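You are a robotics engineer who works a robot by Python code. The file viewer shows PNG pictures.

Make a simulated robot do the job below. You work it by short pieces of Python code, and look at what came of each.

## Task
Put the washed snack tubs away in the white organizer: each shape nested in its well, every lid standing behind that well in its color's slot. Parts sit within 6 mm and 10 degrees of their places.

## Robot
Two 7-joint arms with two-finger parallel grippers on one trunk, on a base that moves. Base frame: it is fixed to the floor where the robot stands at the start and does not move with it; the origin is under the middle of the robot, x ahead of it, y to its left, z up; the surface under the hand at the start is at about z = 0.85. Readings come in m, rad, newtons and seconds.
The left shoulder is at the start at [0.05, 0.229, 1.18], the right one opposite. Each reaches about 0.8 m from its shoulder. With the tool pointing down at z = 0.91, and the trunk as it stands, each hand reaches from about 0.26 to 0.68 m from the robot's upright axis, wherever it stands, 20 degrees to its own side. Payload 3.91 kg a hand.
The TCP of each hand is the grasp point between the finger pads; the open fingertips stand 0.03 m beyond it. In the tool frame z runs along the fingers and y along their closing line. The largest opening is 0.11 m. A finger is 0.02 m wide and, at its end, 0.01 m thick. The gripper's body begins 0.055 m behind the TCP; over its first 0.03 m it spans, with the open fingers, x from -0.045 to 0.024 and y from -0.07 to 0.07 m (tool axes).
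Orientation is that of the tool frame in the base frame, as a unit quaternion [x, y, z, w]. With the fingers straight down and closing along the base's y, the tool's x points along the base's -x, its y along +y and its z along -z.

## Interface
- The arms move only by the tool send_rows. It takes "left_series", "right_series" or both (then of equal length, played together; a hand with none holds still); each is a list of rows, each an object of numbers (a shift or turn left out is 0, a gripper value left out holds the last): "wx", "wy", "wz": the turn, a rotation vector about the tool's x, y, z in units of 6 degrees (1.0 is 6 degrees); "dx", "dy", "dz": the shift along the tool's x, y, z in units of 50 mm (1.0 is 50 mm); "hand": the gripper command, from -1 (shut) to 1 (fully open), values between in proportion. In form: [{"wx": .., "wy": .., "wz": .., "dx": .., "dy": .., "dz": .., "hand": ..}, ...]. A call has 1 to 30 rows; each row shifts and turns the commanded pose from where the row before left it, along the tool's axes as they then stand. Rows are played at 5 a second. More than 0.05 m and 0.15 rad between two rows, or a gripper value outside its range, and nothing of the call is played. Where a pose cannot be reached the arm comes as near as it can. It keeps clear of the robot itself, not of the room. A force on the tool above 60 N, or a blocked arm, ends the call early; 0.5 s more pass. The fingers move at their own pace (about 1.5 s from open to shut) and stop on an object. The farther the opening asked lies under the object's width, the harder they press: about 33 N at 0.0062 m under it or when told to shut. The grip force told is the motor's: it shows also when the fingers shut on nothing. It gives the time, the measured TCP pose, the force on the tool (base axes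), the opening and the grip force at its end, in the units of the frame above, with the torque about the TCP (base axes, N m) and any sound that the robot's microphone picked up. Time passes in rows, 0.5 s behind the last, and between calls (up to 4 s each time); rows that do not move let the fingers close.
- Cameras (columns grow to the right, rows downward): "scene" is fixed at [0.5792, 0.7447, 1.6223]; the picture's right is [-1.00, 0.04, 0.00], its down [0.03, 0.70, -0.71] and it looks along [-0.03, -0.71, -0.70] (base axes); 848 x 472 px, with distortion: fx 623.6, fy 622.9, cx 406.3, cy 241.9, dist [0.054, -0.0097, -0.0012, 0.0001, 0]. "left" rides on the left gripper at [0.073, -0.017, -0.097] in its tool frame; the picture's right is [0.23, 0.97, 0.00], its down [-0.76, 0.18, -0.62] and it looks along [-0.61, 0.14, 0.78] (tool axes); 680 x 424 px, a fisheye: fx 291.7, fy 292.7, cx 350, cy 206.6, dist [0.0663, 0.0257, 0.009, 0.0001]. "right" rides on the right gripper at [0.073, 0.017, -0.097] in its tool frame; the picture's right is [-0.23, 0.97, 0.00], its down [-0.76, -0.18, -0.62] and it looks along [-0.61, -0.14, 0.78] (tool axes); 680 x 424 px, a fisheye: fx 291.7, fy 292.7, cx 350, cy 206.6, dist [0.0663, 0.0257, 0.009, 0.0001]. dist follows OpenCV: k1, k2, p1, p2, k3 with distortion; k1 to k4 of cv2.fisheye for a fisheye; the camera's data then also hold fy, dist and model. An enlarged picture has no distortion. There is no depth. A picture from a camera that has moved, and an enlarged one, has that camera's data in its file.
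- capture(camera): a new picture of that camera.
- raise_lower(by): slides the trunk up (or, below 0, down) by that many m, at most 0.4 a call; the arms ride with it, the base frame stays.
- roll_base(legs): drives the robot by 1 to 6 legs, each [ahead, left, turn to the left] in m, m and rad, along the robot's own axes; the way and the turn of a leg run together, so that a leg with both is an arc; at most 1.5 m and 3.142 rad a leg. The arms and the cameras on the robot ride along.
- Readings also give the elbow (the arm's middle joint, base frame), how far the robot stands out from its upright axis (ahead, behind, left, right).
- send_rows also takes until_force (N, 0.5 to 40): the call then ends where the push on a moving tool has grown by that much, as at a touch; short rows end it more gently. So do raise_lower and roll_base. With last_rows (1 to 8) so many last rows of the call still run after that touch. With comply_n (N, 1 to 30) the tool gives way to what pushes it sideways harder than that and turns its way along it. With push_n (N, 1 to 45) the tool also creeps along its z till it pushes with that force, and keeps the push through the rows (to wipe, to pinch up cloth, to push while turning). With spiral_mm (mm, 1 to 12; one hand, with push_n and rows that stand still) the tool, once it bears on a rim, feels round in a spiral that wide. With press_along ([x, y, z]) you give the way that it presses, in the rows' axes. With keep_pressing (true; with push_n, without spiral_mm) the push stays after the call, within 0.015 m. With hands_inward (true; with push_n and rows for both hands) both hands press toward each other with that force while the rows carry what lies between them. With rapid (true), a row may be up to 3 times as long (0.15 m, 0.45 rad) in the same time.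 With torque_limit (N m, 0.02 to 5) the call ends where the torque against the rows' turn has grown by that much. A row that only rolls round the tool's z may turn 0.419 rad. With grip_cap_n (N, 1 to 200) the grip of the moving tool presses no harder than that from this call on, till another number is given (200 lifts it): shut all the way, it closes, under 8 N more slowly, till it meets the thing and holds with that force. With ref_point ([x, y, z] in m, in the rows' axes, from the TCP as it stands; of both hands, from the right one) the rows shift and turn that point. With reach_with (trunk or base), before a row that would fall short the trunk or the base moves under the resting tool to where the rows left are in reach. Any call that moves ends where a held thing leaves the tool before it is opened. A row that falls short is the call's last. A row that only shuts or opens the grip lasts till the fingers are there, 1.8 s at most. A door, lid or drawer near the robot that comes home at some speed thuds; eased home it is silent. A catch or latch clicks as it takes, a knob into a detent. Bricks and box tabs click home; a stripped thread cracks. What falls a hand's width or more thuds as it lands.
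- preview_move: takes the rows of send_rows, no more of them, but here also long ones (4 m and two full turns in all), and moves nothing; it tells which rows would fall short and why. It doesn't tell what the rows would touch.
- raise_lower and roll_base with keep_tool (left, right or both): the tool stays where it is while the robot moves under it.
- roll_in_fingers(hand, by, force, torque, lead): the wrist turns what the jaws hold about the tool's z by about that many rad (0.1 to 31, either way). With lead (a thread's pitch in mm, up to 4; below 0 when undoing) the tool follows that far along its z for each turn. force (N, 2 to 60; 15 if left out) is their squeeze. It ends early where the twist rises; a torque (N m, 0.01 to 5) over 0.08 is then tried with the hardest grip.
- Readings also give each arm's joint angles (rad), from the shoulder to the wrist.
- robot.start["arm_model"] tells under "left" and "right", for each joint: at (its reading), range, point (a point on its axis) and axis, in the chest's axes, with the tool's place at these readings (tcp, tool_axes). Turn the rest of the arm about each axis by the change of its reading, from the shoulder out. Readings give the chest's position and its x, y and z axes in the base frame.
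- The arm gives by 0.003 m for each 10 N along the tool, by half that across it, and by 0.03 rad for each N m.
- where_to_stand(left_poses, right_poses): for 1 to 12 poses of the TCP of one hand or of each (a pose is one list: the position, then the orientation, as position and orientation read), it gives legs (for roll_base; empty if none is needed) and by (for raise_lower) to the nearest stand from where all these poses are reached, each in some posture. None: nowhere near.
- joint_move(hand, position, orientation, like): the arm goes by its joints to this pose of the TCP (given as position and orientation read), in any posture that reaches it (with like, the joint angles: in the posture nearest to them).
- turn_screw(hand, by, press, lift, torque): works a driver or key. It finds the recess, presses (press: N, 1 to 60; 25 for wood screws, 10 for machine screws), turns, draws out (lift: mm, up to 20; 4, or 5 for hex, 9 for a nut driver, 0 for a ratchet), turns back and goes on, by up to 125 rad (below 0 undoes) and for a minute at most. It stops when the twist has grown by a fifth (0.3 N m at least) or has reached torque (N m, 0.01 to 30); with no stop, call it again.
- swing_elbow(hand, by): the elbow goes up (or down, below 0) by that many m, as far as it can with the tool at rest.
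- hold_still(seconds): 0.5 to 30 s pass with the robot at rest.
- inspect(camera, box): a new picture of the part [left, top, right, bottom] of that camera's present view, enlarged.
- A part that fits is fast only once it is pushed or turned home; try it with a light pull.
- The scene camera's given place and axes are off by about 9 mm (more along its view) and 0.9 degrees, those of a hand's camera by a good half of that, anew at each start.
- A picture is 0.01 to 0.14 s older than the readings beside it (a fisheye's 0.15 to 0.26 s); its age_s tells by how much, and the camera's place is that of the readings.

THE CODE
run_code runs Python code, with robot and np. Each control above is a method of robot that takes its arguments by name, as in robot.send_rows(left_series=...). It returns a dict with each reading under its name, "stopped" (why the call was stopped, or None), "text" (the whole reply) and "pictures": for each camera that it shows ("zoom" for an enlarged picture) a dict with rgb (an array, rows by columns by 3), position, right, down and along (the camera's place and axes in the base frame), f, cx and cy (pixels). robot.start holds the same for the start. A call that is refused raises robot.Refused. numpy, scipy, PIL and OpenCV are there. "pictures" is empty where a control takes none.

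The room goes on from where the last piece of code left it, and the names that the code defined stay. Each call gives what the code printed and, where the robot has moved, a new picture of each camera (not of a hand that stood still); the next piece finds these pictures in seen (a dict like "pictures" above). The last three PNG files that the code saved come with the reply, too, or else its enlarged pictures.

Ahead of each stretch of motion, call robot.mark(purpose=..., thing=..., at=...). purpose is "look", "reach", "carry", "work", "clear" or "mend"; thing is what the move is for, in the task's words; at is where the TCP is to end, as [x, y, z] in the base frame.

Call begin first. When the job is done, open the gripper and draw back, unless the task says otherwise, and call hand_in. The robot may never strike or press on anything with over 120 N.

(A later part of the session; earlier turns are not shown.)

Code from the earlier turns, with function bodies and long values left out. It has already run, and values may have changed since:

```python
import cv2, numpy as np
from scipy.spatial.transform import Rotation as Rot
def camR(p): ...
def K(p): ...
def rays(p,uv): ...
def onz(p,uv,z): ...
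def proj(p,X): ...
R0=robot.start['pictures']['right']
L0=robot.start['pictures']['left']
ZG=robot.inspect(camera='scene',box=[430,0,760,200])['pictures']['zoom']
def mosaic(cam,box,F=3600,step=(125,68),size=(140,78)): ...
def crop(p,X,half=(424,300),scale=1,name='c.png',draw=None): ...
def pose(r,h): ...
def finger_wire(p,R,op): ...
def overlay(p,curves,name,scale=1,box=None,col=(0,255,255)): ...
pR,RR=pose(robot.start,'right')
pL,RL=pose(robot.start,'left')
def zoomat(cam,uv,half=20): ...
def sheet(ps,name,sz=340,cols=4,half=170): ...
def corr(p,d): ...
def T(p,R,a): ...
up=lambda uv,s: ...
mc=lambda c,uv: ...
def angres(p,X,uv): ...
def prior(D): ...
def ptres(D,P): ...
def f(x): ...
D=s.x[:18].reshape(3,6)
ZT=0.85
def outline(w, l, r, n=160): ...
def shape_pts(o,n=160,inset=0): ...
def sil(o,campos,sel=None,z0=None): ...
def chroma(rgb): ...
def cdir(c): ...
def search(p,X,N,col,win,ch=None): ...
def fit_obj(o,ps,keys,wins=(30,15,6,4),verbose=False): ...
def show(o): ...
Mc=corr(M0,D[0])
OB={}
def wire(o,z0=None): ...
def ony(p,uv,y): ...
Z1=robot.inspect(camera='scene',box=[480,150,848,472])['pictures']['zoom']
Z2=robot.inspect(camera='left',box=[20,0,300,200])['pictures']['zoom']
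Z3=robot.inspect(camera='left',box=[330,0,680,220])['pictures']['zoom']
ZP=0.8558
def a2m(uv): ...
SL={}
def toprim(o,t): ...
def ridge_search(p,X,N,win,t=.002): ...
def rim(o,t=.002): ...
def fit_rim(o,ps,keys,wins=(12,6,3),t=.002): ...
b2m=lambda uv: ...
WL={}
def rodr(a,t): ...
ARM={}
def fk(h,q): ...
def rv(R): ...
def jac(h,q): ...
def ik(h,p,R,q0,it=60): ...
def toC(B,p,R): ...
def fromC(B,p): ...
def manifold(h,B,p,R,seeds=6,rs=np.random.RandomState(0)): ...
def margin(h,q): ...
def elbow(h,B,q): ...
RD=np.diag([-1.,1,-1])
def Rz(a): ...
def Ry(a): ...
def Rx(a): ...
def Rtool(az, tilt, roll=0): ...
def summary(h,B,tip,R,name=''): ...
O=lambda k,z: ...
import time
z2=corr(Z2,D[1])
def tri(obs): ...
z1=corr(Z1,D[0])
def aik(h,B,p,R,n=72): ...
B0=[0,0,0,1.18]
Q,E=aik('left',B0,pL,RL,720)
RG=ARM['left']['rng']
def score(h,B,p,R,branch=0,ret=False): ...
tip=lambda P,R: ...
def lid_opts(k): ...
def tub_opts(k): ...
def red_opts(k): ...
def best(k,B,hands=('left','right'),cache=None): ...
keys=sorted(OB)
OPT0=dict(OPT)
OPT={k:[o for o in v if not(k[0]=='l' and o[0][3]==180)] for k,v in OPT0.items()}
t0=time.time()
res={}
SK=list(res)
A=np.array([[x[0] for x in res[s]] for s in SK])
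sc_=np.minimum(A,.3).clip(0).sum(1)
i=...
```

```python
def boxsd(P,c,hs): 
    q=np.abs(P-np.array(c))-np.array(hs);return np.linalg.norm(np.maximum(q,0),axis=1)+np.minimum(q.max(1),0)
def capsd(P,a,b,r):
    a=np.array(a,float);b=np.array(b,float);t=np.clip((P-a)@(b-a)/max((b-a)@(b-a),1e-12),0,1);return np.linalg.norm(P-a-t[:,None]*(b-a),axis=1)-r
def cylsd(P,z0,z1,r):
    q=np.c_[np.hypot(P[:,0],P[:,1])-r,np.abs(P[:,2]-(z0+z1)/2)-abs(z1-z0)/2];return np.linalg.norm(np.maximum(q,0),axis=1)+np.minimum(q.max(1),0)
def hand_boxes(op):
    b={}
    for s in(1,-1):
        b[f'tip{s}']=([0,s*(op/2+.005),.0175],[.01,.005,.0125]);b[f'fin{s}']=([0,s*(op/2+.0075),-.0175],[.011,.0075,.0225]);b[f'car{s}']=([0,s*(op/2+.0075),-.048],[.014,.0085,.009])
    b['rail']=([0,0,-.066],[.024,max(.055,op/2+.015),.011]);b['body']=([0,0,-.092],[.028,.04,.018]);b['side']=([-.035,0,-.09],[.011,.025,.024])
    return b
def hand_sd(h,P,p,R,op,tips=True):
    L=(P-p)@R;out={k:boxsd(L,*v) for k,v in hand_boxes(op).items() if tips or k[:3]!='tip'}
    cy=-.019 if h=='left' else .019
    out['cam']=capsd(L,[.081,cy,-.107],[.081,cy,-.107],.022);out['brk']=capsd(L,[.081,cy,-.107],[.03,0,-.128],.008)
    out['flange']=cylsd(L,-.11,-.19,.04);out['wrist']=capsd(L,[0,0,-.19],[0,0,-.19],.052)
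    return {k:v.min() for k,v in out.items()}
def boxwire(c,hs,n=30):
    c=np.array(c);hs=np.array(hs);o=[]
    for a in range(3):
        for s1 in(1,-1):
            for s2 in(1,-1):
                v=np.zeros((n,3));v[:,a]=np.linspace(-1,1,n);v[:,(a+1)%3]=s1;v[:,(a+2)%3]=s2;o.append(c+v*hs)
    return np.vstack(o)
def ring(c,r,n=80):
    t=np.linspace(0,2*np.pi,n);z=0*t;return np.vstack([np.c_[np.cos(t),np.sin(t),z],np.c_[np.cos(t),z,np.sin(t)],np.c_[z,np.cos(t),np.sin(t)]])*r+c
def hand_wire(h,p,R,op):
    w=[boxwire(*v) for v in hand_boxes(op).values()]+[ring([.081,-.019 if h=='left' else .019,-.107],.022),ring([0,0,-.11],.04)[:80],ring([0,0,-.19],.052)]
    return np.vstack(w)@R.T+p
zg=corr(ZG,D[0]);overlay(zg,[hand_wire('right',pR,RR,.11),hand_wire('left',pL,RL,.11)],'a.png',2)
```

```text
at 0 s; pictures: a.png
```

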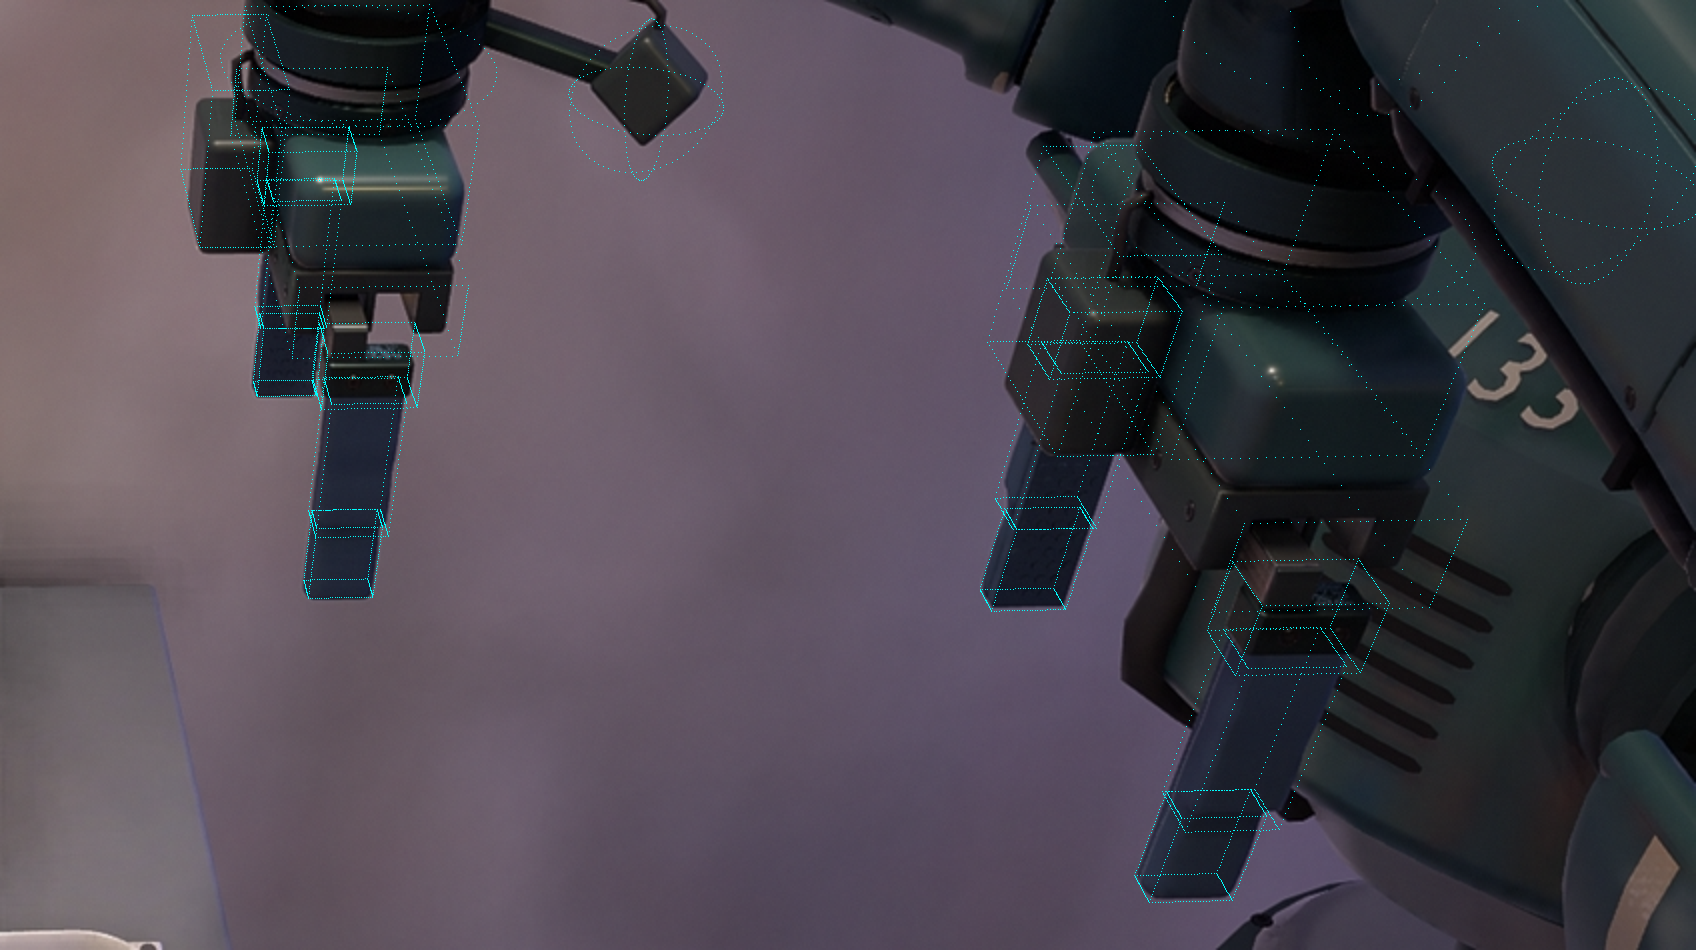

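```python
r=robot.preview_move(left_series=[{'dx':-5,'dz':3},{'wy':-7.5},{'wy':-7.5},{'dz':6}]);print(r['text']);print({k:v for k,v in r.items() if k not in('text',)})
def pq(p,R): return [float(a) for a in p]+[float(a) for a in Rot.from_matrix(R).as_quat()]
Rq=Rtool(0,60,180)
r=robot.where_to_stand(left_poses=[pq(tip([.57,.034,.9],Rq),Rq),pq(tip([.907,.06,.857],Rtool(0,30)),Rtool(0,30))]);print(r['text'])
r=robot.where_to_stand(left_poses=[pq([1.05,0.1,.9],RD)]);print(r['text'])
r=robot.where_to_stand(left_poses=[pq([.95,0.14,.915],RD)]);print(r['text'])
```

```text
left hand would fall short: row 3, 4 (row 3: joint 3, 5 at its end (1 is at the shoulder); short by 0.002 m and 0.297 rad; another posture of the arm reaches the last pose; with reach_with the robot looks for a place from which the rows are in reach)
{'stopped': None, 'left hand would fall short': 'row 3, 4 (row 3: joint 3, 5 at its end (1 is at the shoulder); short by 0.002 m and 0.297 rad; another posture of the arm reaches the last pose; with reach_with the robot looks for a place from which the rows are in reach)', 'pictures': {}}
legs: [[0.15, 0.0, 0.0], [0.0, 0.0, -0.524]]
by: 0.0
legs: None
by: None
legs: [[0.15, 0.075, 0.0], [0.0, 0.0, -1.047]]
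by: -0.1
at 0 s; pictures: scene
```

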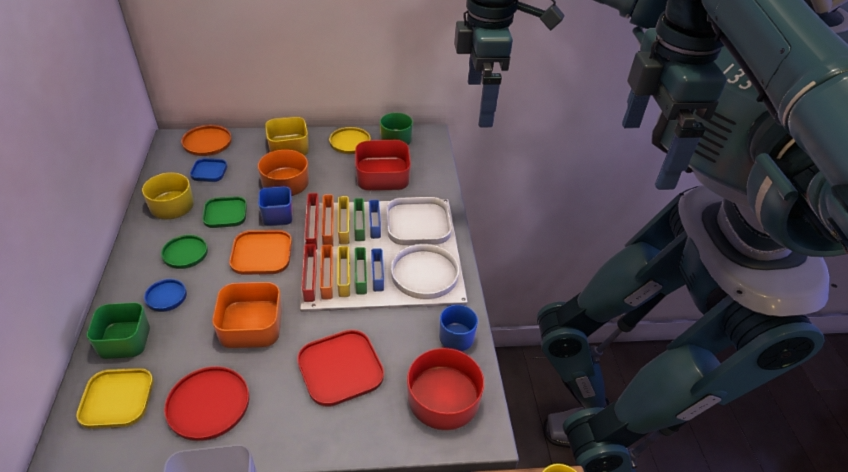

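```python
for y0 in (0,.075,.15):
  for x in(.70,.75,.80,.85,.90,.95):
    r=robot.where_to_stand(left_poses=[pq([x,y0+.2,.95],RD)],right_poses=[pq([x,y0-.2,.95],RD)]);print(y0,x,r['legs'],r['by'])
```

```text
0 0.7 [[0.225, 0.0, 0.0]] 0.0
0 0.75 [[0.225, 0.0, 0.0]] 0.0
0 0.8 [[0.225, 0.0, 0.0]] 0.0
0 0.85 [[0.225, 0.0, 0.0]] 0.0
0 0.9 None None
0 0.95 None None
0.075 0.7 [[0.225, 0.0, 0.0]] 0.0
0.075 0.75 [[0.225, 0.0, 0.0]] 0.0
0.075 0.8 [[0.225, 0.0, 0.0]] 0.0
0.075 0.85 None None
0.075 0.9 None None
0.075 0.95 None None
0.15 0.7 [[0.225, 0.0, 0.0]] 0.0
0.15 0.75 [[0.225, 0.0, 0.0]] 0.0
0.15 0.8 [[0.225, 0.0, 0.0]] 0.0
0.15 0.85 None None
0.15 0.9 None None
0.15 0.95 None None
at 0 s; pictures: scene
```

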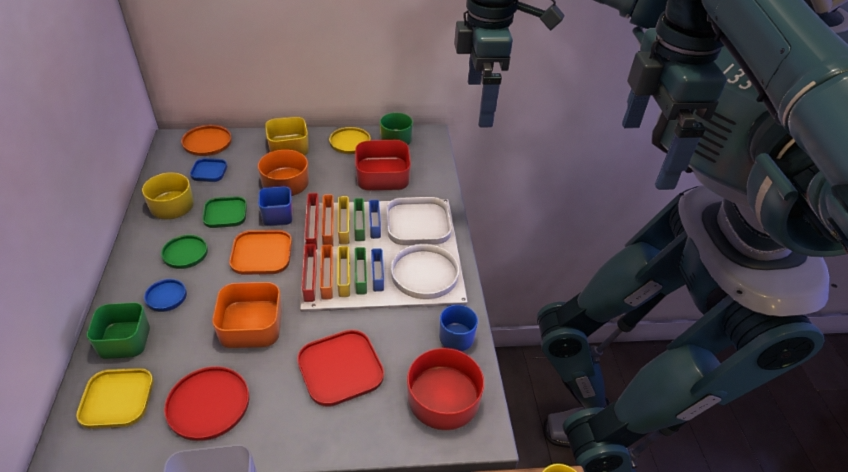

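```python
SZ={'R':.1035,'O':.0915,'Y':.0795,'G':.0675,'B':.0555}
LH=.0088;TH=.0425;YAW0=np.radians(.7)
for k,o in OB.items():
    o['w']=SZ[k[2]]+(.006 if k[0]=='l' else 0);o['h']=LH if k[0]=='l' else TH;o['r']=o['w']*.26
    OB[k]=fit_rim(o,[Mc],['x','y']+([] if o['round'] else ['yaw']),wins=(8,4,3))
for k in keys: print(k,show(OB[k]))
def local_cloud(o,floor=True,n=80):
    oo=dict(o,x=0,y=0,yaw=0);P,_=shape_pts(oo,n);zs=np.linspace(0,o['h'],max(2,int(o['h']/.007)+1))
    C=[np.c_[P,np.full(len(P),z)] for z in zs]
    if floor: C+=[np.c_[P[::2]*s,np.full(len(P[::2]),.002)] for s in(.8,.6,.4,.2)]
    return np.vstack(C)
LC={k:local_cloud(o) for k,o in OB.items()}
def home(k): o=OB[k];return np.array([o['x'],o['y'],ZT]),Rz(np.degrees(o['yaw']))
def goal(k):
    if k[0]=='l':
        s=SL[k[1:]];R=Rz(.7)@Ry(-90);return np.array([s['x'],s['y'],ZP+OB[k]['w']/2])-R[:,2]*LH/2,R
    w=WL[k[1]];return np.array([w['x'],w['y'],ZP+.002*'ROYGB'.index(k[2])]),Rz(.7)
def grid(xs,ys,zs): return np.array(np.meshgrid(xs,ys,zs)).reshape(3,-1).T
def static_cloud():
    C=[]
    for o in list(SL.values())+list(WL.values()): C.append(local_cloud(o,False,160)@Rz(np.degrees(o['yaw'])).T+[o['x'],o['y'],o['z']])
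    C.append(grid(np.arange(.4,1.03,.012),np.arange(-.42,.38,.012),[ZT]))
    C.append(grid(np.arange(0,1.03,.015),[-.44],np.arange(.85,1.5,.015)));C.append(grid([1.02],np.arange(-.44,.7,.015),np.arange(.85,1.5,.015)))
    C.append(grid(np.arange(.38,1.,.015),np.arange(.39,.7,.015),[.94]))
    return np.vstack(C)
STAT=static_cloud()
def cloud(done=(),skip=()):
    C=[STAT]
    for k in OB:
        if k in skip:continue
        p,R=goal(k) if k in done else home(k);c=LC[k]@R.T+p;C.append(c)
        if k in done and k[0]=='l': C+=[c+np.outer(c[:,2]-ZP,[s*.07,0,0]) for s in(1,-1)]
    return np.vstack(C)
def near(C,p,r=.33): return C[np.abs(C-p).max(1)<r]
def arm_sd(C,p,R,E):
    W=p-.19*R[:,2];return min(capsd(C,W,E,.05).min(),capsd(C,E,E,.066).min())
def lid_grasp(k,al,ro,az,off=0):
    o=OB[k];Rp=Rtool(az,al,ro);a=np.radians(al);u=Rz(az)[:,0]
    corner=np.array([o['x'],o['y'],ZT+.001])+u*off
    xl=Rp[:,0]*(-np.sign(Rp[2,0]))
    return corner-.01*xl-.03*Rp[:,2],Rp
def lid_place(k,al,ro,up_=0,off=0):
    s=SL[k[1:]];Rq=Rtool(.7,90-al,ro+180);pp,Rp=lid_grasp(k,al,ro,0,off);o=OB[k]
    c=Rp.T@(np.array([o['x'],o['y'],ZT+LH/2])-pp)
    return np.array([s['x'],s['y'],ZP+o['w']/2+up_])-Rq@c,Rq
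def ang(Ra,Rb): return np.degrees(np.linalg.norm(rv(Rb@Ra.T)))
def rate(k,B,done,hands=('left','right'),top=6,als=(30,35,40,45,50),azs=None):
    C=cloud(done,[k]);o=OB[k];out=[]
    if azs is None: azs=range(-135,136,15) if o['round'] else [np.degrees(o['yaw'])+a for a in(0,90,-90)]
    for al in als:
        for ro in(0,180):
            pq_,Rq=lid_place(k,al,ro,max(0,.043-o['w']/2));op=min(.11,o['w']+.01)
            for h in hands:
                sq=[score(h,B,pq_,Rq,b,True) for b in(-1,1)]
                if max(s[0] for s in sq)<.1: continue
                cq=hand_sd(h,near(C,pq_),pq_,Rq,op,False);cqk=min(cq,key=cq.get)
                if cq[cqk]<.003: continue
                for az in azs:
                    pp,Rp=lid_grasp(k,al,ro,az);sp=[score(h,B,pp,Rp,b,True) for b in(-1,1)]
                    for b in(0,1):
                        m=min(sp[b][0],sq[b][0])
                        if m<.1: continue
                        cp=hand_sd(h,near(C,pp),pp,Rp,op,False);cp['arm']=arm_sd(C,pp,Rp,sp[b][2]);cpk=min(cp,key=cp.get)
                        if cp[cpk]<.004: continue
                        out.append((min(m,.4)+10*min(cp[cpk],.012)+10*min(cq[cqk],.012)-ang(Rp,Rq)/900,f"{k} {h} al{al} ro{ro} az{az:.0f} br{'-+'[b]} m {sp[b][0]:.2f}/{sq[b][0]:.2f} clr {cpk} {cp[cpk]*1000:.0f} / {cqk} {cq[cqk]*1000:.0f} turn {ang(Rp,Rq):.0f} j7 {sp[b][1][6]:.1f}>{sq[b][1][6]:.1f}"))
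    out.sort(reverse=True)
    for s in out[:top]:print(s[1])
    if not out:print(k,'none')
BA=[.17,.06,np.radians(-18),1.25]
done=['lSR','lRR']
for k in['lSO','lSY','lRG','lRB','lSG','lRY']:
    rate(k,BA,done,top=5);done.append(k)
```

```text
lRB x=906.6 y=59.8 w=61.5 h=8.8 r=16.0 yaw=0.0 rms=0.27 n=162
lRG x=895.2 y=-37.3 w=73.5 h=8.8 r=19.1 yaw=0.0 rms=0.17 n=134
lRO x=911.3 y=-363.8 w=97.5 h=8.8 r=25.4 yaw=0.0 rms=0.18 n=160
lRR x=809.0 y=258.0 w=109.5 h=8.8 r=28.5 yaw=0.0 rms=0.23 n=134
lRY x=616.9 y=-355.3 w=85.5 h=8.8 r=22.2 yaw=0.0 rms=0.02 n=135
lSB x=892.1 y=-263.7 w=61.5 h=8.8 r=16.0 yaw=-6.8 rms=0.35 n=163
lSG x=842.3 y=-137.3 w=73.5 h=8.8 r=19.1 yaw=3.9 rms=0.09 n=119
lSO x=767.2 y=-31.7 w=97.5 h=8.8 r=25.4 yaw=-1.2 rms=0.14 n=140
lSR x=628.4 y=209.3 w=109.5 h=8.8 r=28.5 yaw=20.5 rms=0.31 n=163
lSY x=933.4 y=243.6 w=85.5 h=8.8 r=22.2 yaw=0.1 rms=0.23 n=119
tRB x=452.3 y=160.7 w=55.5 h=42.5 r=14.4 yaw=0.0 rms=0.25 n=162
tRG x=519.3 y=-364.5 w=67.5 h=42.5 r=17.6 yaw=0.0 rms=0.19 n=162
tRO x=741.2 y=-227.4 w=91.5 h=42.5 r=23.8 yaw=0.0 rms=0.35 n=162
tRR x=483.1 y=263.7 w=103.5 h=42.5 r=26.9 yaw=0.0 rms=0.24 n=162
tRY x=944.4 y=-167.3 w=79.5 h=42.5 r=20.7 yaw=0.0 rms=0.22 n=155
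tSB x=748.5 y=-130.8 w=55.5 h=42.5 r=14.4 yaw=4.9 rms=0.31 n=145
tSG x=949.8 y=140.7 w=67.5 h=42.5 r=17.6 yaw=1.6 rms=0.11 n=77
tSO x=767.7 y=119.2 w=91.5 h=42.5 r=23.8 yaw=-0.4 rms=0.08 n=85
tSR x=551.4 y=-246.1 w=103.5 h=42.5 r=26.9 yaw=0.0 rms=0.16 n=138
tSY x=744.4 y=-345.4 w=79.5 h=42.5 r=20.7 yaw=9.6 rms=0.28 n=125
lSO left al40 ro180 az-91 br- m 0.65/0.42 clr fin1 9 / fin1 21 turn 119 j7 2.1>2.2
lSO left al40 ro0 az-91 br- m 0.65/0.42 clr fin-1 9 / fin-1 21 turn 119 j7 -1.0>-1.0
lSO left al45 ro180 az-91 br- m 0.64/0.46 clr side 9 / fin1 24 turn 119 j7 2.0>2.1
lSO left al45 ro180 az-91 br+ m 0.64/0.40 clr side 9 / fin1 24 turn 119 j7 -1.1>-1.0
lSO left al45 ro0 az-91 br- m 0.64/0.46 clr cam 8 / fin-1 24 turn 119 j7 -1.1>-1.0
lSY left al50 ro180 az0 br- m 0.73/0.45 clr fin1 8 / fin1 21 turn 180 j7 -2.2>2.2
lSY left al50 ro0 az0 br- m 0.73/0.45 clr fin-1 8 / fin-1 21 turn 180 j7 0.9>-1.0
lSY left al45 ro180 az0 br- m 0.68/0.42 clr fin1 7 / fin1 19 turn 180 j7 -2.3>2.2
lSY left al45 ro0 az0 br- m 0.68/0.42 clr fin-1 7 / fin-1 19 turn 180 j7 0.8>-1.0
lSY left al45 ro180 az0 br+ m 0.44/0.38 clr fin1 7 / fin1 19 turn 180 j7 1.5>-0.9
lRG left al50 ro180 az-45 br- m 0.40/0.40 clr fin-1 16 / fin-1 21 turn 148 j7 2.6>2.4
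lRG left al50 ro180 az-30 br- m 0.50/0.40 clr fin-1 10 / fin-1 21 turn 158 j7 -2.5>2.4
lRG left al50 ro180 az-45 br+ m 0.40/0.34 clr fin-1 16 / fin-1 21 turn 148 j7 -0.5>-0.7
lRG left al45 ro180 az-45 br- m 0.34/0.34 clr fin-1 18 / fin-1 19 turn 148 j7 2.5>2.4
lRG left al45 ro180 az-30 br- m 0.43/0.34 clr fin-1 12 / fin-1 19 turn 158 j7 -2.6>2.4
lRB left al50 ro0 az0 br+ m 0.33/0.32 clr cam 11 / fin1 29 turn 180 j7 -1.3>2.5
lRB left al50 ro0 az0 br- m 0.62/0.32 clr arm 10 / fin1 29 turn 180 j7 1.2>-0.7
lRB left al50 ro180 az15 br+ m 0.43/0.32 clr rail 7 / fin-1 29 turn 170 j7 1.9>-0.7
lRB left al50 ro0 az15 br+ m 0.43/0.32 clr rail 7 / fin1 29 turn 170 j7 -1.3>2.5
lRB left al45 ro180 az15 br+ m 0.40/0.22 clr rail 14 / fin-1 27 turn 170 j7 1.6>-0.6
lSG none
lRY right al40 ro180 az-105 br- m 0.44/0.50 clr fin1 5 / fin1 10 turn 111 j7 -0.7>1.4
lRY right al40 ro0 az-105 br- m 0.44/0.50 clr fin-1 5 / fin-1 10 turn 111 j7 2.5>-1.7
lRY right al35 ro0 az-105 br- m 0.34/0.46 clr fin-1 9 / fin-1 10 turn 111 j7 2.4>-1.5
lRY right al35 ro180 az-105 br- m 0.34/0.46 clr fin1 9 / fin1 10 turn 111 j7 -0.7>1.7
lRY right al30 ro0 az-105 br- m 0.29/0.39 clr fin-1 8 / fin-1 10 turn 111 j7 2.4>-1.2
at 0 s; pictures: none, as the robot has not moved
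```

```python
def tub_grasp(k,al,az,depth=.009,ro=0):
    o=OB[k];Rp=Rtool(az,al,ro);c=np.array([o['x'],o['y'],ZT+TH-depth])
    if al>0: c=c-.01*Rp[:,0]*(-np.sign(Rp[2,0]))*min(1,al/20)
    return c-.03*Rp[:,2],Rp
def red_grasp(k,az,sgn):
    o=OB[k];Rp=Rtool(az,0);return np.array([o['x'],o['y'],ZT+.003])+sgn*(o['w']/2-.001)*Rp[:,1]-.03*Rp[:,2],Rp
def all_opts(k,done):
    C=cloud(done,[k]);o=OB[k];out=[];op=min(.11,o['w']+.01)
    def clr(h,p,R,op,tips=False):
        c=hand_sd(h,near(C if not tips else Cn,p),p,R,op,tips);kk=min(c,key=c.get);return c[kk],kk
    Cn=C[np.abs(C[:,2]-ZT)>1e-4]
    for h in('left','right'):
        if k in('lSR','lRR'):
            s=SL[k[1:]]
            for az in (range(-180,180,15) if o['round'] else [np.degrees(o['yaw'])+a for a in(0,90,180,-90)]):
                for sgn in(1,-1):
                    pp,Rp=red_grasp(k,az,sgn);Rq=Rtool(.7,90,90);Rq=Rq if Rq[2,1]*sgn>0 else Rtool(.7,90,-90)
                    out.append(dict(h=h,tag=(0,sgn,round(az),0),pp=pp,Rp=Rp,pq=np.array([s['x']-.03,s['y'],ZP+.108]),Rq=Rq,cp=clr(h,pp,Rp,.02),cq=(.02,'')))
        elif k[0]=='l':
            for al in(30,35,40,45,50):
                for ro in(0,180):
                    pq_,Rq=lid_place(k,al,ro,max(0,.043-o['w']/2));cq=clr(h,pq_,Rq,op)
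                    if cq[0]<.004:continue
                    for az in (range(-135,136,15) if o['round'] else [np.degrees(o['yaw'])+a for a in(0,90,-90)]):
                        pp,Rp=lid_grasp(k,al,ro,az);out.append(dict(h=h,tag=(al,ro,round(az),0),pp=pp,Rp=Rp,pq=pq_,Rq=Rq,cp=min(clr(h,pp,Rp,op),clr(h,pp,Rp,op,True)),cq=cq))
        else:
            w=WL[k[1]]
            for al in(0,20,30):
                pl=[]
                for paz in (range(-180,180,45) if o['round'] else(0,90,-90,180)):
                    p_,Rq=tub_grasp(k,al,paz+.7);pq_=p_-[o['x'],o['y'],ZT]+goal(k)[0]+[0,0,.009];pl.append((paz,pq_,Rq,clr(h,pq_,Rq,op)))
                for az in (range(-135,136,45) if o['round'] else [np.degrees(o['yaw'])+a for a in(0,90,-90)]):
                    pp,Rp=tub_grasp(k,al,az);cp=min(clr(h,pp,Rp,op),clr(h,pp,Rp,op,True))
                    for paz,pq_,Rq,cq in pl: out.append(dict(h=h,tag=(al,0,round(az),paz),pp=pp,Rp=Rp,pq=pq_,Rq=Rq,cp=cp,cq=cq))
    out=[x for x in out if min(x['cp'][0],x['cq'][0])>.004]
    for x in out: x['turn']=ang(x['Rp'],x['Rq']);x['bonus']=10*min(x['cp'][0],.01)+10*min(x['cq'][0],.01)-.2-x['turn']/1500-(x['tag'][0]/600 if k[0]=='t' else 0)
    return out
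SEQ=['lSR','lRR','lSO','lSY','lRG','lRB','tRR','tSR','tSO','tRO','tSY','tSG','tSB','tRY','tRG','tRB','lRO','lRY','lSG','lSB']
t0=time.time();AO={k:all_opts(k,SEQ[:i]) for i,k in enumerate(SEQ)};print({k:len(v) for k,v in AO.items()},time.time()-t0)
def best2(k,B,br,hands=('left','right'),top=1):
    cache={};out=[]
    def sc(h,p,R):
        key=(h,p.round(4).tobytes(),R.round(3).tobytes())
        if key not in cache: cache[key]=score(h,B,p,R,br[h])
        return cache[key]
    bs=-9
    for x in AO[k]:
        if x['h'] not in hands: continue
        a=sc(x['h'],x['pq'],x['Rq'])
        if top==1 and min(a,.45)+x['bonus']<=bs:continue
        b=sc(x['h'],x['pp'],x['Rp']);v=min(a,b,.45)+x['bonus'];bs=max(bs,v);out.append((v,b,a,x))
    out.sort(key=lambda t:-t[0]);return out[:top]
res={};BR={'left':-1,'right':-1}
for bx in(.13,.16,.19,.22):
    for by in(-.02,.02,.06,.10,.14):
        for hd in(15,5,-5,-15,-25):
            for tz in(1.14,1.2,1.26):
                B=[bx,by,np.radians(hd),tz];res[(bx,by,hd,tz)]=[best2(k,B,BR)[0] for k in SEQ]
print(time.time()-t0)
SK=list(res);A=np.array([[min(x[1],x[2]) for x in res[s]] for s in SK])
def line(i): print(f'{str(SK[i]):24s}',' '.join(f"{int(max(min(x[1],x[2]),0)*100):2d}{x[3]['h'][0]}" for x in res[SK[i]]))
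print(' '*24,' '.join(SEQ))
for i in np.argsort(-(A[:,:13].min(1)+.3*A[:,:13].clip(0,.4).mean(1)))[:8]: line(i)
print()
for i in np.argsort(-(A[:,13:].min(1)+.3*A[:,13:].clip(0,.4).mean(1)))[:8]: line(i)
```

```text
{'lSR': 16, 'lRR': 96, 'lSO': 27, 'lSY': 42, 'lRG': 242, 'lRB': 193, 'tRR': 336, 'tSR': 72, 'tSO': 72, 'tRO': 320, 'tSY': 48, 'tSG': 72, 'tSB': 32, 'tRY': 256, 'tRG': 208, 'tRB': 336, 'lRO': 84, 'lRY': 80, 'lSG': 20, 'lSB': 8} 85.26904702186584
230.22213554382324
                         lSR lRR lSO lSY lRG lRB tRR tSR tSO tRO tSY tSG tSB tRY tRG tRB lRO lRY lSG lSB
(0.16, 0.06, -25, 1.26)  28l 30l 48l 49l 37l 32l 35l 43l 66l 52r 19r 36l 51l  0l 21r 36l  0l 37r  0l  0l
(0.19, 0.1, -25, 1.26)   24l 19l 46l 43l 34l 24l 27l 40l 54l 50r 35r 48l 38l  0l 34r 37l  0l 45r  0l  0l
(0.16, 0.02, -25, 1.26)  26l 34l 45l 46l 28l 19l 35l 39l 57l 42l 30r 37l 41l  0l 26l 30l  0l 34l  0l  0l
(0.19, 0.06, -15, 1.26)  29l 29l 44l 40l 39l 18l 35l 31l 47l 44r 40r 25l 28r  0l 19r 42l  0l 38r  0l  0l
(0.16, 0.02, -15, 1.2)   20l 24l 45l 50l 27l 21l 37l 47l 60l 48r 33r 16l 40l  0l  3l 32l  0l 33r  0l  0l
(0.13, 0.02, -25, 1.2)   17l 23l 47l 48l 21l 16l 35l 37l 57l 41r 18r 27l 43l  0l 29l 27l  0l 28l  0l  0l
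(0.22, 0.14, -25, 1.26)  24l 14l 36l 32l 35l 16l 25l 43r 59l 49r 44r 43l 42r  0l 46r 43r  0l 46r  0l  0l
(0.19, 0.06, -15, 1.2)   14l 13l 42l 39l 31l 18l 24l 33l 47l 49r 45r 40l 35r  0l  5r 34r  0l 33r  0l 24r

(0.22, 0.14, 5, 1.26)    42r 15l 29r  0l  8r  0r 48l 32r 36r 51r 36r  0l 35r 33r 38r 48l 31r 25r 14r  5r
(0.19, 0.1, 15, 1.26)    38r  6r 27r  0l 20r  0r 44l 27r 32r 52r 31r  0l 31r 44r 41r 49r 34r 28r 12r  3r
(0.19, 0.14, 15, 1.26)   41r 18r 27r  0l 11r  0r 47r 39r 40r 49r 39r  0l 38r 39r 47r 47r 27r 22r 12r  3r
(0.19, -0.02, 5, 1.14)   21l 29l 35l 34l 44r 21r 50l 19l 50l 34r 19r  0l 19r 29r 17r 43r 33r 14r  8r  3r
(0.19, -0.02, 15, 1.2)   21l 28l 22r  0l 39r 23r 57l  0r 53l 30r 30r  0l  8r 51r 18r 52l 43r 20r  7r  0r
(0.19, -0.02, 15, 1.26)  22l  0l 30r  0l 40r 23r 44l  9r 54l 32r 25r  0l 17r 44r 28r 50l 45r 18r  0r  0r
(0.22, 0.02, -5, 1.14)    8r  5l 36l 33l 15l  0r 21l 25l 38l 42r 13r 45l 16r 19r 10r 37r 38r 11r 15l  0r
(0.22, 0.1, 15, 1.26)    36r  3r 22r  0l  0r  0r 43l 26r 26r 45r 26r  9r 25r 47r 36r 47r 26r 18r  7r  0r
at 0 s; pictures: none, as the robot has not moved
```

```python
def detail(k,B,br,hands=('left','right'),top=4):
    for v,b,a,x in best2(k,B,br,hands,top):
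        if min(a,b)<0: continue
        s1=score(x['h'],B,x['pp'],x['Rp'],br[x['h']],True);s2=score(x['h'],B,x['pq'],x['Rq'],br[x['h']],True)
        print(k,x['h'],x['tag'],f"m {b:.2f}/{a:.2f} clr {x['cp'][1]} {x['cp'][0]*1000:.0f}/{x['cq'][1]} {x['cq'][0]*1000:.0f} turn {x['turn']:.0f}",s1[1].round(1),s2[1].round(1),s1[2].round(2),s2[2].round(2))
BA=[.17,.07,np.radians(-24),1.26]
for k in SEQ[:13]+['lRY']: detail(k,BA,BR,top=4 if k[0]=='t' else 5)
print('right, normal wrist')
for k in ['tRO','tSY','lRY','tSR']: detail(k,BA,{'left':-1,'right':1},('right',),3)
```

```text
]
tRR left (30, 0, -135, -135) m 0.32/0.42 clr cam 12/fin1 22 turn 1 [-0.6  0.8  0.3  2.2  1.4 -1.6 -1.6] [ 0.4  0.7 -0.7  2.1  1.2 -1.5 -1. ] [0.31 0.51 1.08] [0.48 0.39 1.03]
tRR left (30, 0, 135, 135) m 0.31/0.54 clr fin1 21/fin-1 24 turn 1 [ 0.9  1.2 -1.5  2.2  1.4 -1.7 -2.5] [ 1.4  0.4 -1.9  1.7  1.8 -1.5 -2.2] [0.52 0.47 1.18] [0.62 0.24 1.21]
tRR left (30, 0, -135, -180) m 0.32/0.66 clr cam 12/cam 28 turn 44 [-0.6  0.8  0.3  2.2  1.4 -1.6 -1.6] [ 1.2  0.7 -1.6  1.9  1.7 -1.3 -1.6] [0.31 0.51 1.08] [0.6  0.33 1.16]
tRR left (30, 0, 135, -180) m 0.31/0.66 clr fin1 21/cam 28 turn 46 [ 0.9  1.2 -1.5  2.2  1.4 -1.7 -2.5] [ 1.2  0.7 -1.6  1.9  1.7 -1.3 -1.6] [0.52 0.47 1.18] [0.6  0.33 1.16]
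tSR left (30, 0, -90, -90) m 0.49/0.46 clr fin1 55/fin1 36 turn 1 [ 1.2  0.1 -1.6  1.3  1.1 -0.9  0.2] [ 0.7  0.5 -1.2  2.1  0.7 -1.3  0.2] [0.57 0.15 1.13] [0.53 0.31 1.05]
tSR left (30, 0, -90, 180) m 0.49/0.68 clr fin1 55/cam 12 turn 89 [ 1.2  0.1 -1.6  1.3  1.1 -0.9  0.2] [ 1.3  0.3 -1.7  1.5  1.9 -1.3 -1.6] [0.57 0.15 1.13] [0.6  0.2  1.17]
tSR left (20, 0, -90, -90) m 0.37/0.54 clr fin-1 57/fin1 38 turn 1 [ 1.2 -0.  -1.6  1.2  1.2 -1.1  0.1] [ 0.8  0.4 -1.3  2.   0.8 -1.4  0.3] [0.56 0.12 1.14] [0.55 0.27 1.06]
tSR left (20, 0, -90, 180) m 0.37/0.68 clr fin-1 57/fin-1 23 turn 89 [ 1.2 -0.  -1.6  1.2  1.2 -1.1  0.1] [ 1.3  0.3 -1.7  1.6  1.7 -1.3 -1.4] [0.56 0.12 1.14] [0.6  0.2  1.18]
tSO left (0, 0, 0, 0) m 0.78/0.63 clr cam 52/fin1 27 turn 1 [ 1.4  0.8 -1.7  1.3  1.5 -1.2  1. ] [ 1.3  0.2 -1.8  1.8  1.3 -1.4  2. ] [0.6  0.35 1.21] [0.6  0.18 1.19]
tSO left (0, 0, -90, -90) m 0.78/0.63 clr fin-1 24/fin1 27 turn 1 [ 1.4  0.8 -1.7  1.3  1.5 -1.2 -0.6] [ 1.3  0.2 -1.8  1.8  1.3 -1.4  0.5] [0.6  0.35 1.21] [0.6  0.18 1.19]
tSO left (20, 0, 0, 0) m 0.84/0.50 clr cam 27/fin-1 25 turn 1 [ 1.3  0.9 -1.7  1.6  1.  -1.1  1.4] [ 1.4  0.1 -1.9  1.9  1.  -1.5  2.3] [0.59 0.38 1.2 ] [0.59 0.14 1.2 ]
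tSO left (20, 0, -90, -90) m 1.00/0.53 clr fin-1 24/fin1 25 turn 1 [ 1.2  0.9 -1.5  1.4  1.6 -1.  -0.8] [ 0.8  0.4 -1.3  2.   0.8 -1.4  0.3] [0.58 0.4  1.19] [0.55 0.27 1.07]
tRO right (30, 0, 0, 45) m 0.56/0.50 clr tip1 7/fin1 23 turn 46 [ 1.   0.2 -1.   1.   0.7 -1.1  0.3] [ 0.8  0.3 -1.4  2.   0.6 -1.3  0.4] [ 0.35 -0.3   1.09] [ 0.3  -0.31  1.05]
tRO right (20, 0, 0, 45) m 0.41/0.57 clr tip1 7/fin-1 25 turn 46 [ 1.5  0.  -2.1  0.8  1.8 -0.8  0.3] [ 1.   0.2 -1.5  1.9  0.8 -1.4  0.5] [ 0.41 -0.28  1.22] [ 0.34 -0.29  1.09]
tRO right (30, 0, 0, 135) m 0.56/0.46 clr tip1 7/fin1 23 turn 136 [ 1.   0.2 -1.   1.   0.7 -1.1  0.3] [ 1.2  0.1 -1.6  1.4  1.7 -1.4 -1.5] [ 0.35 -0.3   1.09] [ 0.38 -0.27  1.13]
tRO right (30, 0, 0, 90) m 0.56/0.57 clr tip1 7/fin-1 7 turn 91 [ 1.   0.2 -1.   1.   0.7 -1.1  0.3] [ 0.8  0.2 -1.3  1.8  1.2 -1.3 -0.6] [ 0.35 -0.3   1.09] [ 0.31 -0.3   1.05]
tSY right (30, 0, 10, 0) m 0.33/0.29 clr rail 25/fin1 23 turn 9 [ 0.9 -0.1  0.   0.7  0.3 -1.2 -0.6] [ 0.6  0.4 -1.2  2.2  0.3 -1.6  0.9] [ 0.37 -0.25  1.09] [ 0.22 -0.32  1.02]
tSY right (30, 0, 10, 90) m 0.33/0.33 clr rail 25/fin-1 23 turn 81 [ 0.9 -0.1  0.   0.7  0.3 -1.2 -0.6] [ 0.6  0.4 -0.9  1.8  1.2 -1.6 -1. ] [ 0.37 -0.25  1.09] [ 0.24 -0.33  1.03]
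tSY right (30, 0, 10, 180) m 0.33/0.47 clr rail 25/cam 16 turn 171 [ 0.9 -0.1  0.   0.7  0.3 -1.2 -0.6] [ 1.5  0.1 -2.   1.3  1.9 -1.5 -2.4] [ 0.37 -0.25  1.09] [ 0.4  -0.29  1.22]
tSY right (30, 0, 10, -90) m 0.33/0.14 clr rail 25/fin1 23 turn 99 [ 0.9 -0.1  0.   0.7  0.3 -1.2 -0.6] [ 1.3  0.  -1.8  1.7  1.1 -1.9  2.9] [ 0.37 -0.25  1.09] [ 0.4  -0.27  1.17]
tSG left (30, 0, 2, 0) m 0.40/0.38 clr tip-1 52/fin1 23 turn 1 [ 0.9  0.2 -0.   0.8 -0.  -1.1  0.3] [ 1.5 -0.  -2.   1.9  1.  -1.6  2.5] [0.56 0.22 1.08] [0.58 0.11 1.22]
tSG left (30, 0, 2, -90) m 0.40/0.45 clr tip-1 52/fin-1 23 turn 91 [ 0.9  0.2 -0.   0.8 -0.  -1.1  0.3] [ 0.7  0.5 -1.2  2.1  0.7 -1.3  0.2] [0.56 0.22 1.08] [0.53 0.31 1.05]
tSG left (30, 0, 2, 180) m 0.40/0.69 clr tip-1 52/cam 17 turn 179 [ 0.9  0.2 -0.   0.8 -0.  -1.1  0.3] [ 1.3  0.3 -1.7  1.5  1.9 -1.3 -1.6] [0.56 0.22 1.08] [0.6  0.2  1.18]
tSG left (30, 0, 2, 90) m 0.40/0.16 clr tip-1 52/fin1 23 turn 89 [ 0.9  0.2 -0.   0.8 -0.  -1.1  0.3] [ 1.3 -0.1 -1.8  1.3  1.6 -1.8 -2.8] [0.56 0.22 1.08] [0.56 0.09 1.18]
tSB left (20, 0, 5, 0) m 0.46/0.49 clr rail 5/fin1 25 turn 4 [ 1.3  0.1 -1.6  0.9  1.  -1.3  1.4] [ 1.4  0.1 -1.9  1.9  1.  -1.5  2.3] [0.58 0.14 1.16] [0.59 0.14 1.21]
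tSB left (20, 0, 5, -90) m 0.46/0.52 clr rail 5/fin1 25 turn 94 [ 1.3  0.1 -1.6  0.9  1.  -1.3  1.4] [ 0.8  0.4 -1.3  2.   0.8 -1.4  0.3] [0.58 0.14 1.16] [0.55 0.27 1.07]
tSB left (20, 0, 5, 180) m 0.46/0.69 clr rail 5/fin1 25 turn 176 [ 1.3  0.1 -1.6  0.9  1.  -1.3  1.4] [ 1.3  0.3 -1.7  1.6  1.7 -1.3 -1.4] [0.58 0.14 1.16] [0.6  0.2  1.18]
tSB right (20, 0, 5, 0) m 0.32/0.32 clr rail 5/fin1 25 turn 4 [ 1.2 -0.1 -1.5  0.7  1.2 -1.   0.4] [ 0.7  0.4 -1.2  2.1  0.5 -1.7  1. ] [ 0.41 -0.24  1.16] [ 0.26 -0.33  1.04]
lRY right (40, 0, -90, 0) m 0.45/0.44 clr fin-1 20/fin-1 10 turn 120 [ 1.4  0.2 -2.1  1.   1.1 -1.4  2.3] [ 0.8  0.  -1.6  1.6 -0.  -1.3 -1.9] [ 0.38 -0.32  1.19] [ 0.33 -0.24  1.04]
lRY right (45, 0, -90, 0) m 0.51/0.42 clr fin1 18/fin-1 11 turn 120 [ 1.3  0.2 -2.   1.   0.9 -1.5  2.3] [ 0.8  0.  -1.6  1.6  0.1 -1.3 -1.9] [ 0.38 -0.31  1.17] [ 0.34 -0.24  1.05]
lRY right (40, 0, -75, 0) m 0.42/0.44 clr fin1 20/fin-1 10 turn 129 [ 0.8  0.3 -1.1  1.2  0.1 -1.6  1.7] [ 0.8  0.  -1.6  1.6 -0.  -1.3 -1.9] [ 0.3  -0.32  1.06] [ 0.33 -0.24  1.04]
lRY right (40, 0, -105, 0) m 0.40/0.44 clr fin-1 20/fin-1 10 turn 111 [ 1.3  0.  -2.1  0.7  1.3 -1.4  2.3] [ 0.8  0.  -1.6  1.6 -0.  -1.3 -1.9] [ 0.4  -0.28  1.18] [ 0.33 -0.24  1.04]
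lRY right (45, 0, -75, 0) m 0.41/0.42 clr fin1 18/fin-1 11 turn 129 [ 0.8  0.3 -1.2  1.2  0.1 -1.6  1.8] [ 0.8  0.  -1.6  1.6  0.1 -1.3 -1.9] [ 0.3  -0.32  1.06] [ 0.34 -0.24  1.05]
right, normal wrist
tRO right (30, 0, 0, 45) m 0.45/0.48 clr tip1 7/fin1 23 turn 46 [ 1.5  0.2 -2.1  1.  -1.7  0.6 -2.5] [ 1.5  0.2 -2.   2.  -2.4  0.8 -2.2] [ 0.39 -0.32  1.22] [ 0.39 -0.31  1.21]
tRO right (30, 0, 0, 135) m 0.45/0.46 clr tip1 7/fin1 23 turn 136 [ 1.5  0.2 -2.1  1.  -1.7  0.6 -2.5] [ 1.2  0.1 -1.6  1.4 -1.5  1.4  1.7] [ 0.39 -0.32  1.22] [ 0.38 -0.27  1.13]
tRO right (30, 0, 0, 90) m 0.45/0.50 clr tip1 7/fin-1 7 turn 91 [ 1.5  0.2 -2.1  1.  -1.7  0.6 -2.5] [ 0.8  0.2 -1.3  1.8 -2.   1.3  2.5] [ 0.39 -0.32  1.22] [ 0.31 -0.3   1.05]
tSY right (30, 0, 10, 0) m 0.32/0.28 clr rail 25/fin1 23 turn 9 [ 1.   0.1 -0.4  0.7 -2.5  1.1  2.7] [ 1.6  0.2 -2.3  2.2 -2.5  1.1 -1.2] [ 0.35 -0.28  1.1 ] [ 0.38 -0.34  1.27]
tSY right (30, 0, 10, 90) m 0.32/0.33 clr rail 25/fin-1 23 turn 81 [ 1.   0.1 -0.4  0.7 -2.5  1.1  2.7] [ 0.6  0.4 -0.9  1.8 -2.   1.6  2.2] [ 0.35 -0.28  1.1 ] [ 0.24 -0.33  1.03]
tSY right (30, 0, 10, -90) m 0.32/0.33 clr rail 25/fin1 23 turn 99 [ 1.   0.1 -0.4  0.7 -2.5  1.1  2.7] [ 1.5 -0.1 -2.   1.7 -1.8  1.7 -0.2] [ 0.35 -0.28  1.1 ] [ 0.42 -0.25  1.22]
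lRY right (50, 0, -90, 0) m 0.49/0.27 clr cam 13/fin-1 12 turn 120 [ 1.3  0.1 -2.1  1.  -2.3  1.5 -0.8] [ 1.4 -0.1 -2.1  1.6 -2.6  1.1  1.8] [ 0.39 -0.29  1.16] [ 0.42 -0.23  1.2 ]
lRY right (50, 180, -90, 0) m 0.49/0.27 clr fin-1 16/fin1 12 turn 120 [ 1.3  0.1 -2.1  1.  -2.3  1.5  2.3] [ 1.4 -0.1 -2.1  1.6 -2.6  1.1 -1.4] [ 0.39 -0.29  1.16] [ 0.42 -0.23  1.2 ]
lRY right (50, 0, -75, 0) m 0.38/0.27 clr cam 13/fin-1 12 turn 129 [ 1.4  0.2 -2.2  1.2 -2.3  1.4 -0.8] [ 1.4 -0.1 -2.1  1.6 -2.6  1.1  1.8] [ 0.38 -0.32  1.19] [ 0.42 -0.23  1.2 ]
tSR right (30, 0, -90, -90) m 0.35/0.33 clr cam 30/fin1 36 turn 1 [ 1.6  0.2 -2.2  1.5 -1.8  1.4 -0.5] [ 1.5 -0.1 -2.   1.7 -1.9  1.7 -0.2] [ 0.39 -0.32  1.26] [ 0.42 -0.25  1.21]
tSR right (30, 0, -90, 180) m 0.35/0.46 clr cam 30/cam 12 turn 89 [ 1.6  0.2 -2.2  1.5 -1.8  1.4 -0.5] [ 1.5  0.1 -2.   1.3 -1.2  1.5  0.8] [ 0.39 -0.32  1.26] [ 0.4  -0.29  1.22]
tSR right (0, 0, 0, 0) m 0.22/0.40 clr tip-1 24/fin1 25 turn 1 [ 0.7  0.4 -0.9  1.5 -2.3  1.8 -2.8] [ 1.7  0.2 -2.2  1.8 -1.6  1.  -1.9] [ 0.27 -0.34  1.05] [ 0.39 -0.32  1.28]
at 0 s; pictures: none, as the robot has not moved
```

```python
sub=['lSR','lRR','lSO','lSY','lRG','lRB'];res={}
for bx in(.12,.14,.16,.18):
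    for by in(.03,.06,.09,.12,.15):
        for hd in(-15,-20,-25,-30,-35):
            for tz in(1.22,1.27):
                B=[bx,by,np.radians(hd),tz];res[(bx,by,hd,tz)]=[best2(k,B,BR,('left',))[0] for k in sub]
SK=list(res);A=np.array([[min(x[1],x[2]) for x in res[s]] for s in SK])
ey=np.array([s[1]+.325*np.sin(np.radians(s[2]))-.368*np.cos(np.radians(s[2])) for s in SK])
v=A.min(1)+.3*A.clip(0,.4).mean(1)
for i in np.argsort(-v)[:6]: line(i);print(round(ey[i],3))
print()
for i in np.argsort(-np.where(ey>-.355,v,-9))[:5]: line(i);print(round(ey[i],3))
B=[.15,.12,np.radians(-28),1.27]
for k in sub: detail(k,B,BR,('left',),3)
```

```text
(0.12, 0.06, -30, 1.27)  36l 40l 47l 53l 41l 36l
-0.421
(0.14, 0.06, -25, 1.27)  34l 37l 48l 51l 41l 38l
-0.411
(0.16, 0.06, -20, 1.27)  33l 35l 45l 48l 39l 37l
-0.397
(0.12, 0.03, -25, 1.27)  37l 43l 47l 45l 33l 35l
-0.441
(0.14, 0.03, -20, 1.27)  36l 40l 47l 48l 32l 37l
-0.427
(0.12, 0.12, -35, 1.27)  34l 32l 48l 54l 37l 39l
-0.368

(0.14, 0.15, -35, 1.27)  34l 28l 47l 53l 40l 38l
-0.338
(0.16, 0.12, -25, 1.27)  36l 27l 45l 44l 32l 37l
-0.351
(0.18, 0.12, -20, 1.27)  29l 28l 36l 35l 28l 36l
-0.337
(0.16, 0.15, -30, 1.27)  36l 25l 44l 44l 37l 38l
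-0.331
(0.16, 0.09, -15, 1.22)  29l 25l 40l 37l 28l 41l
-0.35
lSR left (0, 1, -69, 0) m 0.81/0.35 clr fin1 28/ 20 turn 92 [ 1.1  1.1 -1.6  1.7  1.3 -1.1 -0.1] [ 0.6  0.  -1.3  1.2 -0.9 -1.6  0.1] [0.55 0.47 1.2 ] [0.46 0.2  1.02]
lSR left (0, 1, 201, 0) m 0.76/0.35 clr fin1 28/ 20 turn 109 [ 1.1  0.9 -1.6  1.8  1.2 -1.2 -1.4] [ 0.6  0.  -1.3  1.2 -0.9 -1.6  0.1] [0.57 0.43 1.18] [0.46 0.2  1.02]
lSR left (0, 1, 21, 0) m 0.53/0.35 clr fin1 28/ 20 turn 132 [ 0.1  1.1 -0.5  2.   1.  -1.5  1.5] [ 0.6  0.  -1.3  1.2 -0.9 -1.6  0.1] [0.46 0.52 1.12] [0.46 0.2  1.02]
lRR left (0, 1, -60, 0) m 0.33/0.30 clr fin1 25/ 20 turn 94 [ 0.8  0.5 -0.   0.7  0.3 -1.6 -0.9] [ 0.5  0.4 -1.3  1.7 -0.9 -1.7  0.1] [0.56 0.32 1.1 ] [0.48 0.33 1.02]
lRR left (0, 1, -45, 0) m 0.43/0.30 clr fin1 28/ 20 turn 98 [ 0.8  0.5 -0.1  0.8  0.4 -1.6 -0.6] [ 0.5  0.4 -1.3  1.7 -0.9 -1.7  0.1] [0.55 0.34 1.09] [0.48 0.33 1.02]
lRR left (0, 1, -135, 0) m 0.37/0.30 clr fin1 28/ 20 turn 99 [ 0.8  0.4 -0.   0.7  0.3 -1.6 -2.1] [ 0.5  0.4 -1.3  1.7 -0.9 -1.7  0.1] [0.55 0.29 1.09] [0.48 0.33 1.02]
lSO left (40, 0, -91, 0) m 0.58/0.46 clr fin-1 9/fin-1 21 turn 119 [ 0.7  0.3 -0.5  0.9  1.1 -1.1 -1.1] [ 1.3  0.1 -2.   1.4  0.6 -1.5 -1. ] [0.53 0.28 1.06] [0.56 0.16 1.18]
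lSO left (40, 180, -91, 0) m 0.58/0.46 clr fin1 9/fin1 21 turn 119 [ 0.7  0.3 -0.5  0.9  1.1 -1.1  2.1] [ 1.3  0.1 -2.   1.4  0.6 -1.5  2.2] [0.53 0.28 1.06] [0.56 0.16 1.18]
lSO left (45, 180, -91, 0) m 0.57/0.49 clr side 9/fin1 24 turn 119 [ 0.7  0.3 -0.5  0.9  1.2 -1.1  2. ] [ 1.3  0.1 -1.9  1.4  0.6 -1.5  2.1] [0.52 0.28 1.05] [0.57 0.17 1.18]
lSY left (50, 0, 0, 0) m 0.73/0.50 clr fin-1 8/fin-1 21 turn 180 [ 0.6  0.7 -0.6  1.1  0.2 -0.7  1. ] [ 1.3  0.1 -1.9  1.5  0.7 -1.5 -1. ] [0.52 0.39 1.07] [0.57 0.17 1.18]
lSY left (50, 180, 0, 0) m 0.73/0.50 clr fin1 8/fin1 21 turn 180 [ 0.6  0.7 -0.6  1.1  0.2 -0.7 -2.2] [ 1.3  0.1 -1.9  1.5  0.7 -1.5  2.1] [0.52 0.39 1.07] [0.57 0.17 1.18]
lSY left (45, 0, 0, 0) m 0.69/0.45 clr fin-1 7/fin-1 19 turn 180 [ 0.6  0.7 -0.6  1.   0.3 -0.8  0.8] [ 1.3  0.1 -2.   1.5  0.7 -1.5 -0.9] [0.53 0.38 1.07] [0.56 0.16 1.18]
lRG left (50, 0, -30, 0) m 0.36/0.41 clr fin1 10/fin1 21 turn 158 [ 0.7 -0.   0.   0.7  0.  -0.6 -0. ] [ 1.4  0.4 -2.1  2.   0.6 -1.6 -0.8] [0.5  0.19 1.06] [0.6  0.25 1.2 ]
lRG left (50, 180, -30, 0) m 0.36/0.41 clr fin-1 10/fin-1 21 turn 158 [ 0.9  0.2 -0.8  0.7  0.3 -0.5 -2.6] [ 1.4  0.4 -2.1  2.   0.6 -1.6  2.4] [0.54 0.24 1.08] [0.6  0.25 1.2 ]
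lRG left (45, 0, -30, 0) m 0.29/0.36 clr fin1 12/fin1 19 turn 158 [ 0.8 -0.   0.   0.6  0.  -0.7 -0. ] [ 1.4  0.3 -2.2  2.   0.6 -1.6 -0.7] [0.51 0.18 1.07] [0.6  0.24 1.2 ]
lRB left (50, 0, 0, 0) m 0.51/0.38 clr tip1 7/fin1 29 turn 180 [ 0.7  0.2 -0.4  0.9 -0.3 -0.9  1. ] [ 1.4  0.3 -2.2  2.   0.6 -1.6 -0.7] [0.51 0.24 1.05] [0.6  0.23 1.21]
lRB left (45, 180, -15, 0) m 0.57/0.32 clr side 5/fin-1 27 turn 169 [ 0.8  0.4 -0.7  0.9  0.2 -0.8 -2.4] [ 1.4  0.2 -2.2  2.   0.6 -1.7  2.6] [0.54 0.29 1.07] [0.59 0.21 1.21]
lRB left (45, 0, 0, 0) m 0.47/0.32 clr tip1 5/fin1 27 turn 180 [ 0.7  0.1 -0.2  0.8 -0.3 -0.9  0.8] [ 1.4  0.2 -2.2  2.   0.6 -1.7 -0.6] [0.5  0.21 1.05] [0.59 0.21 1.21]
at 0 s; pictures: none, as the robot has not moved
```

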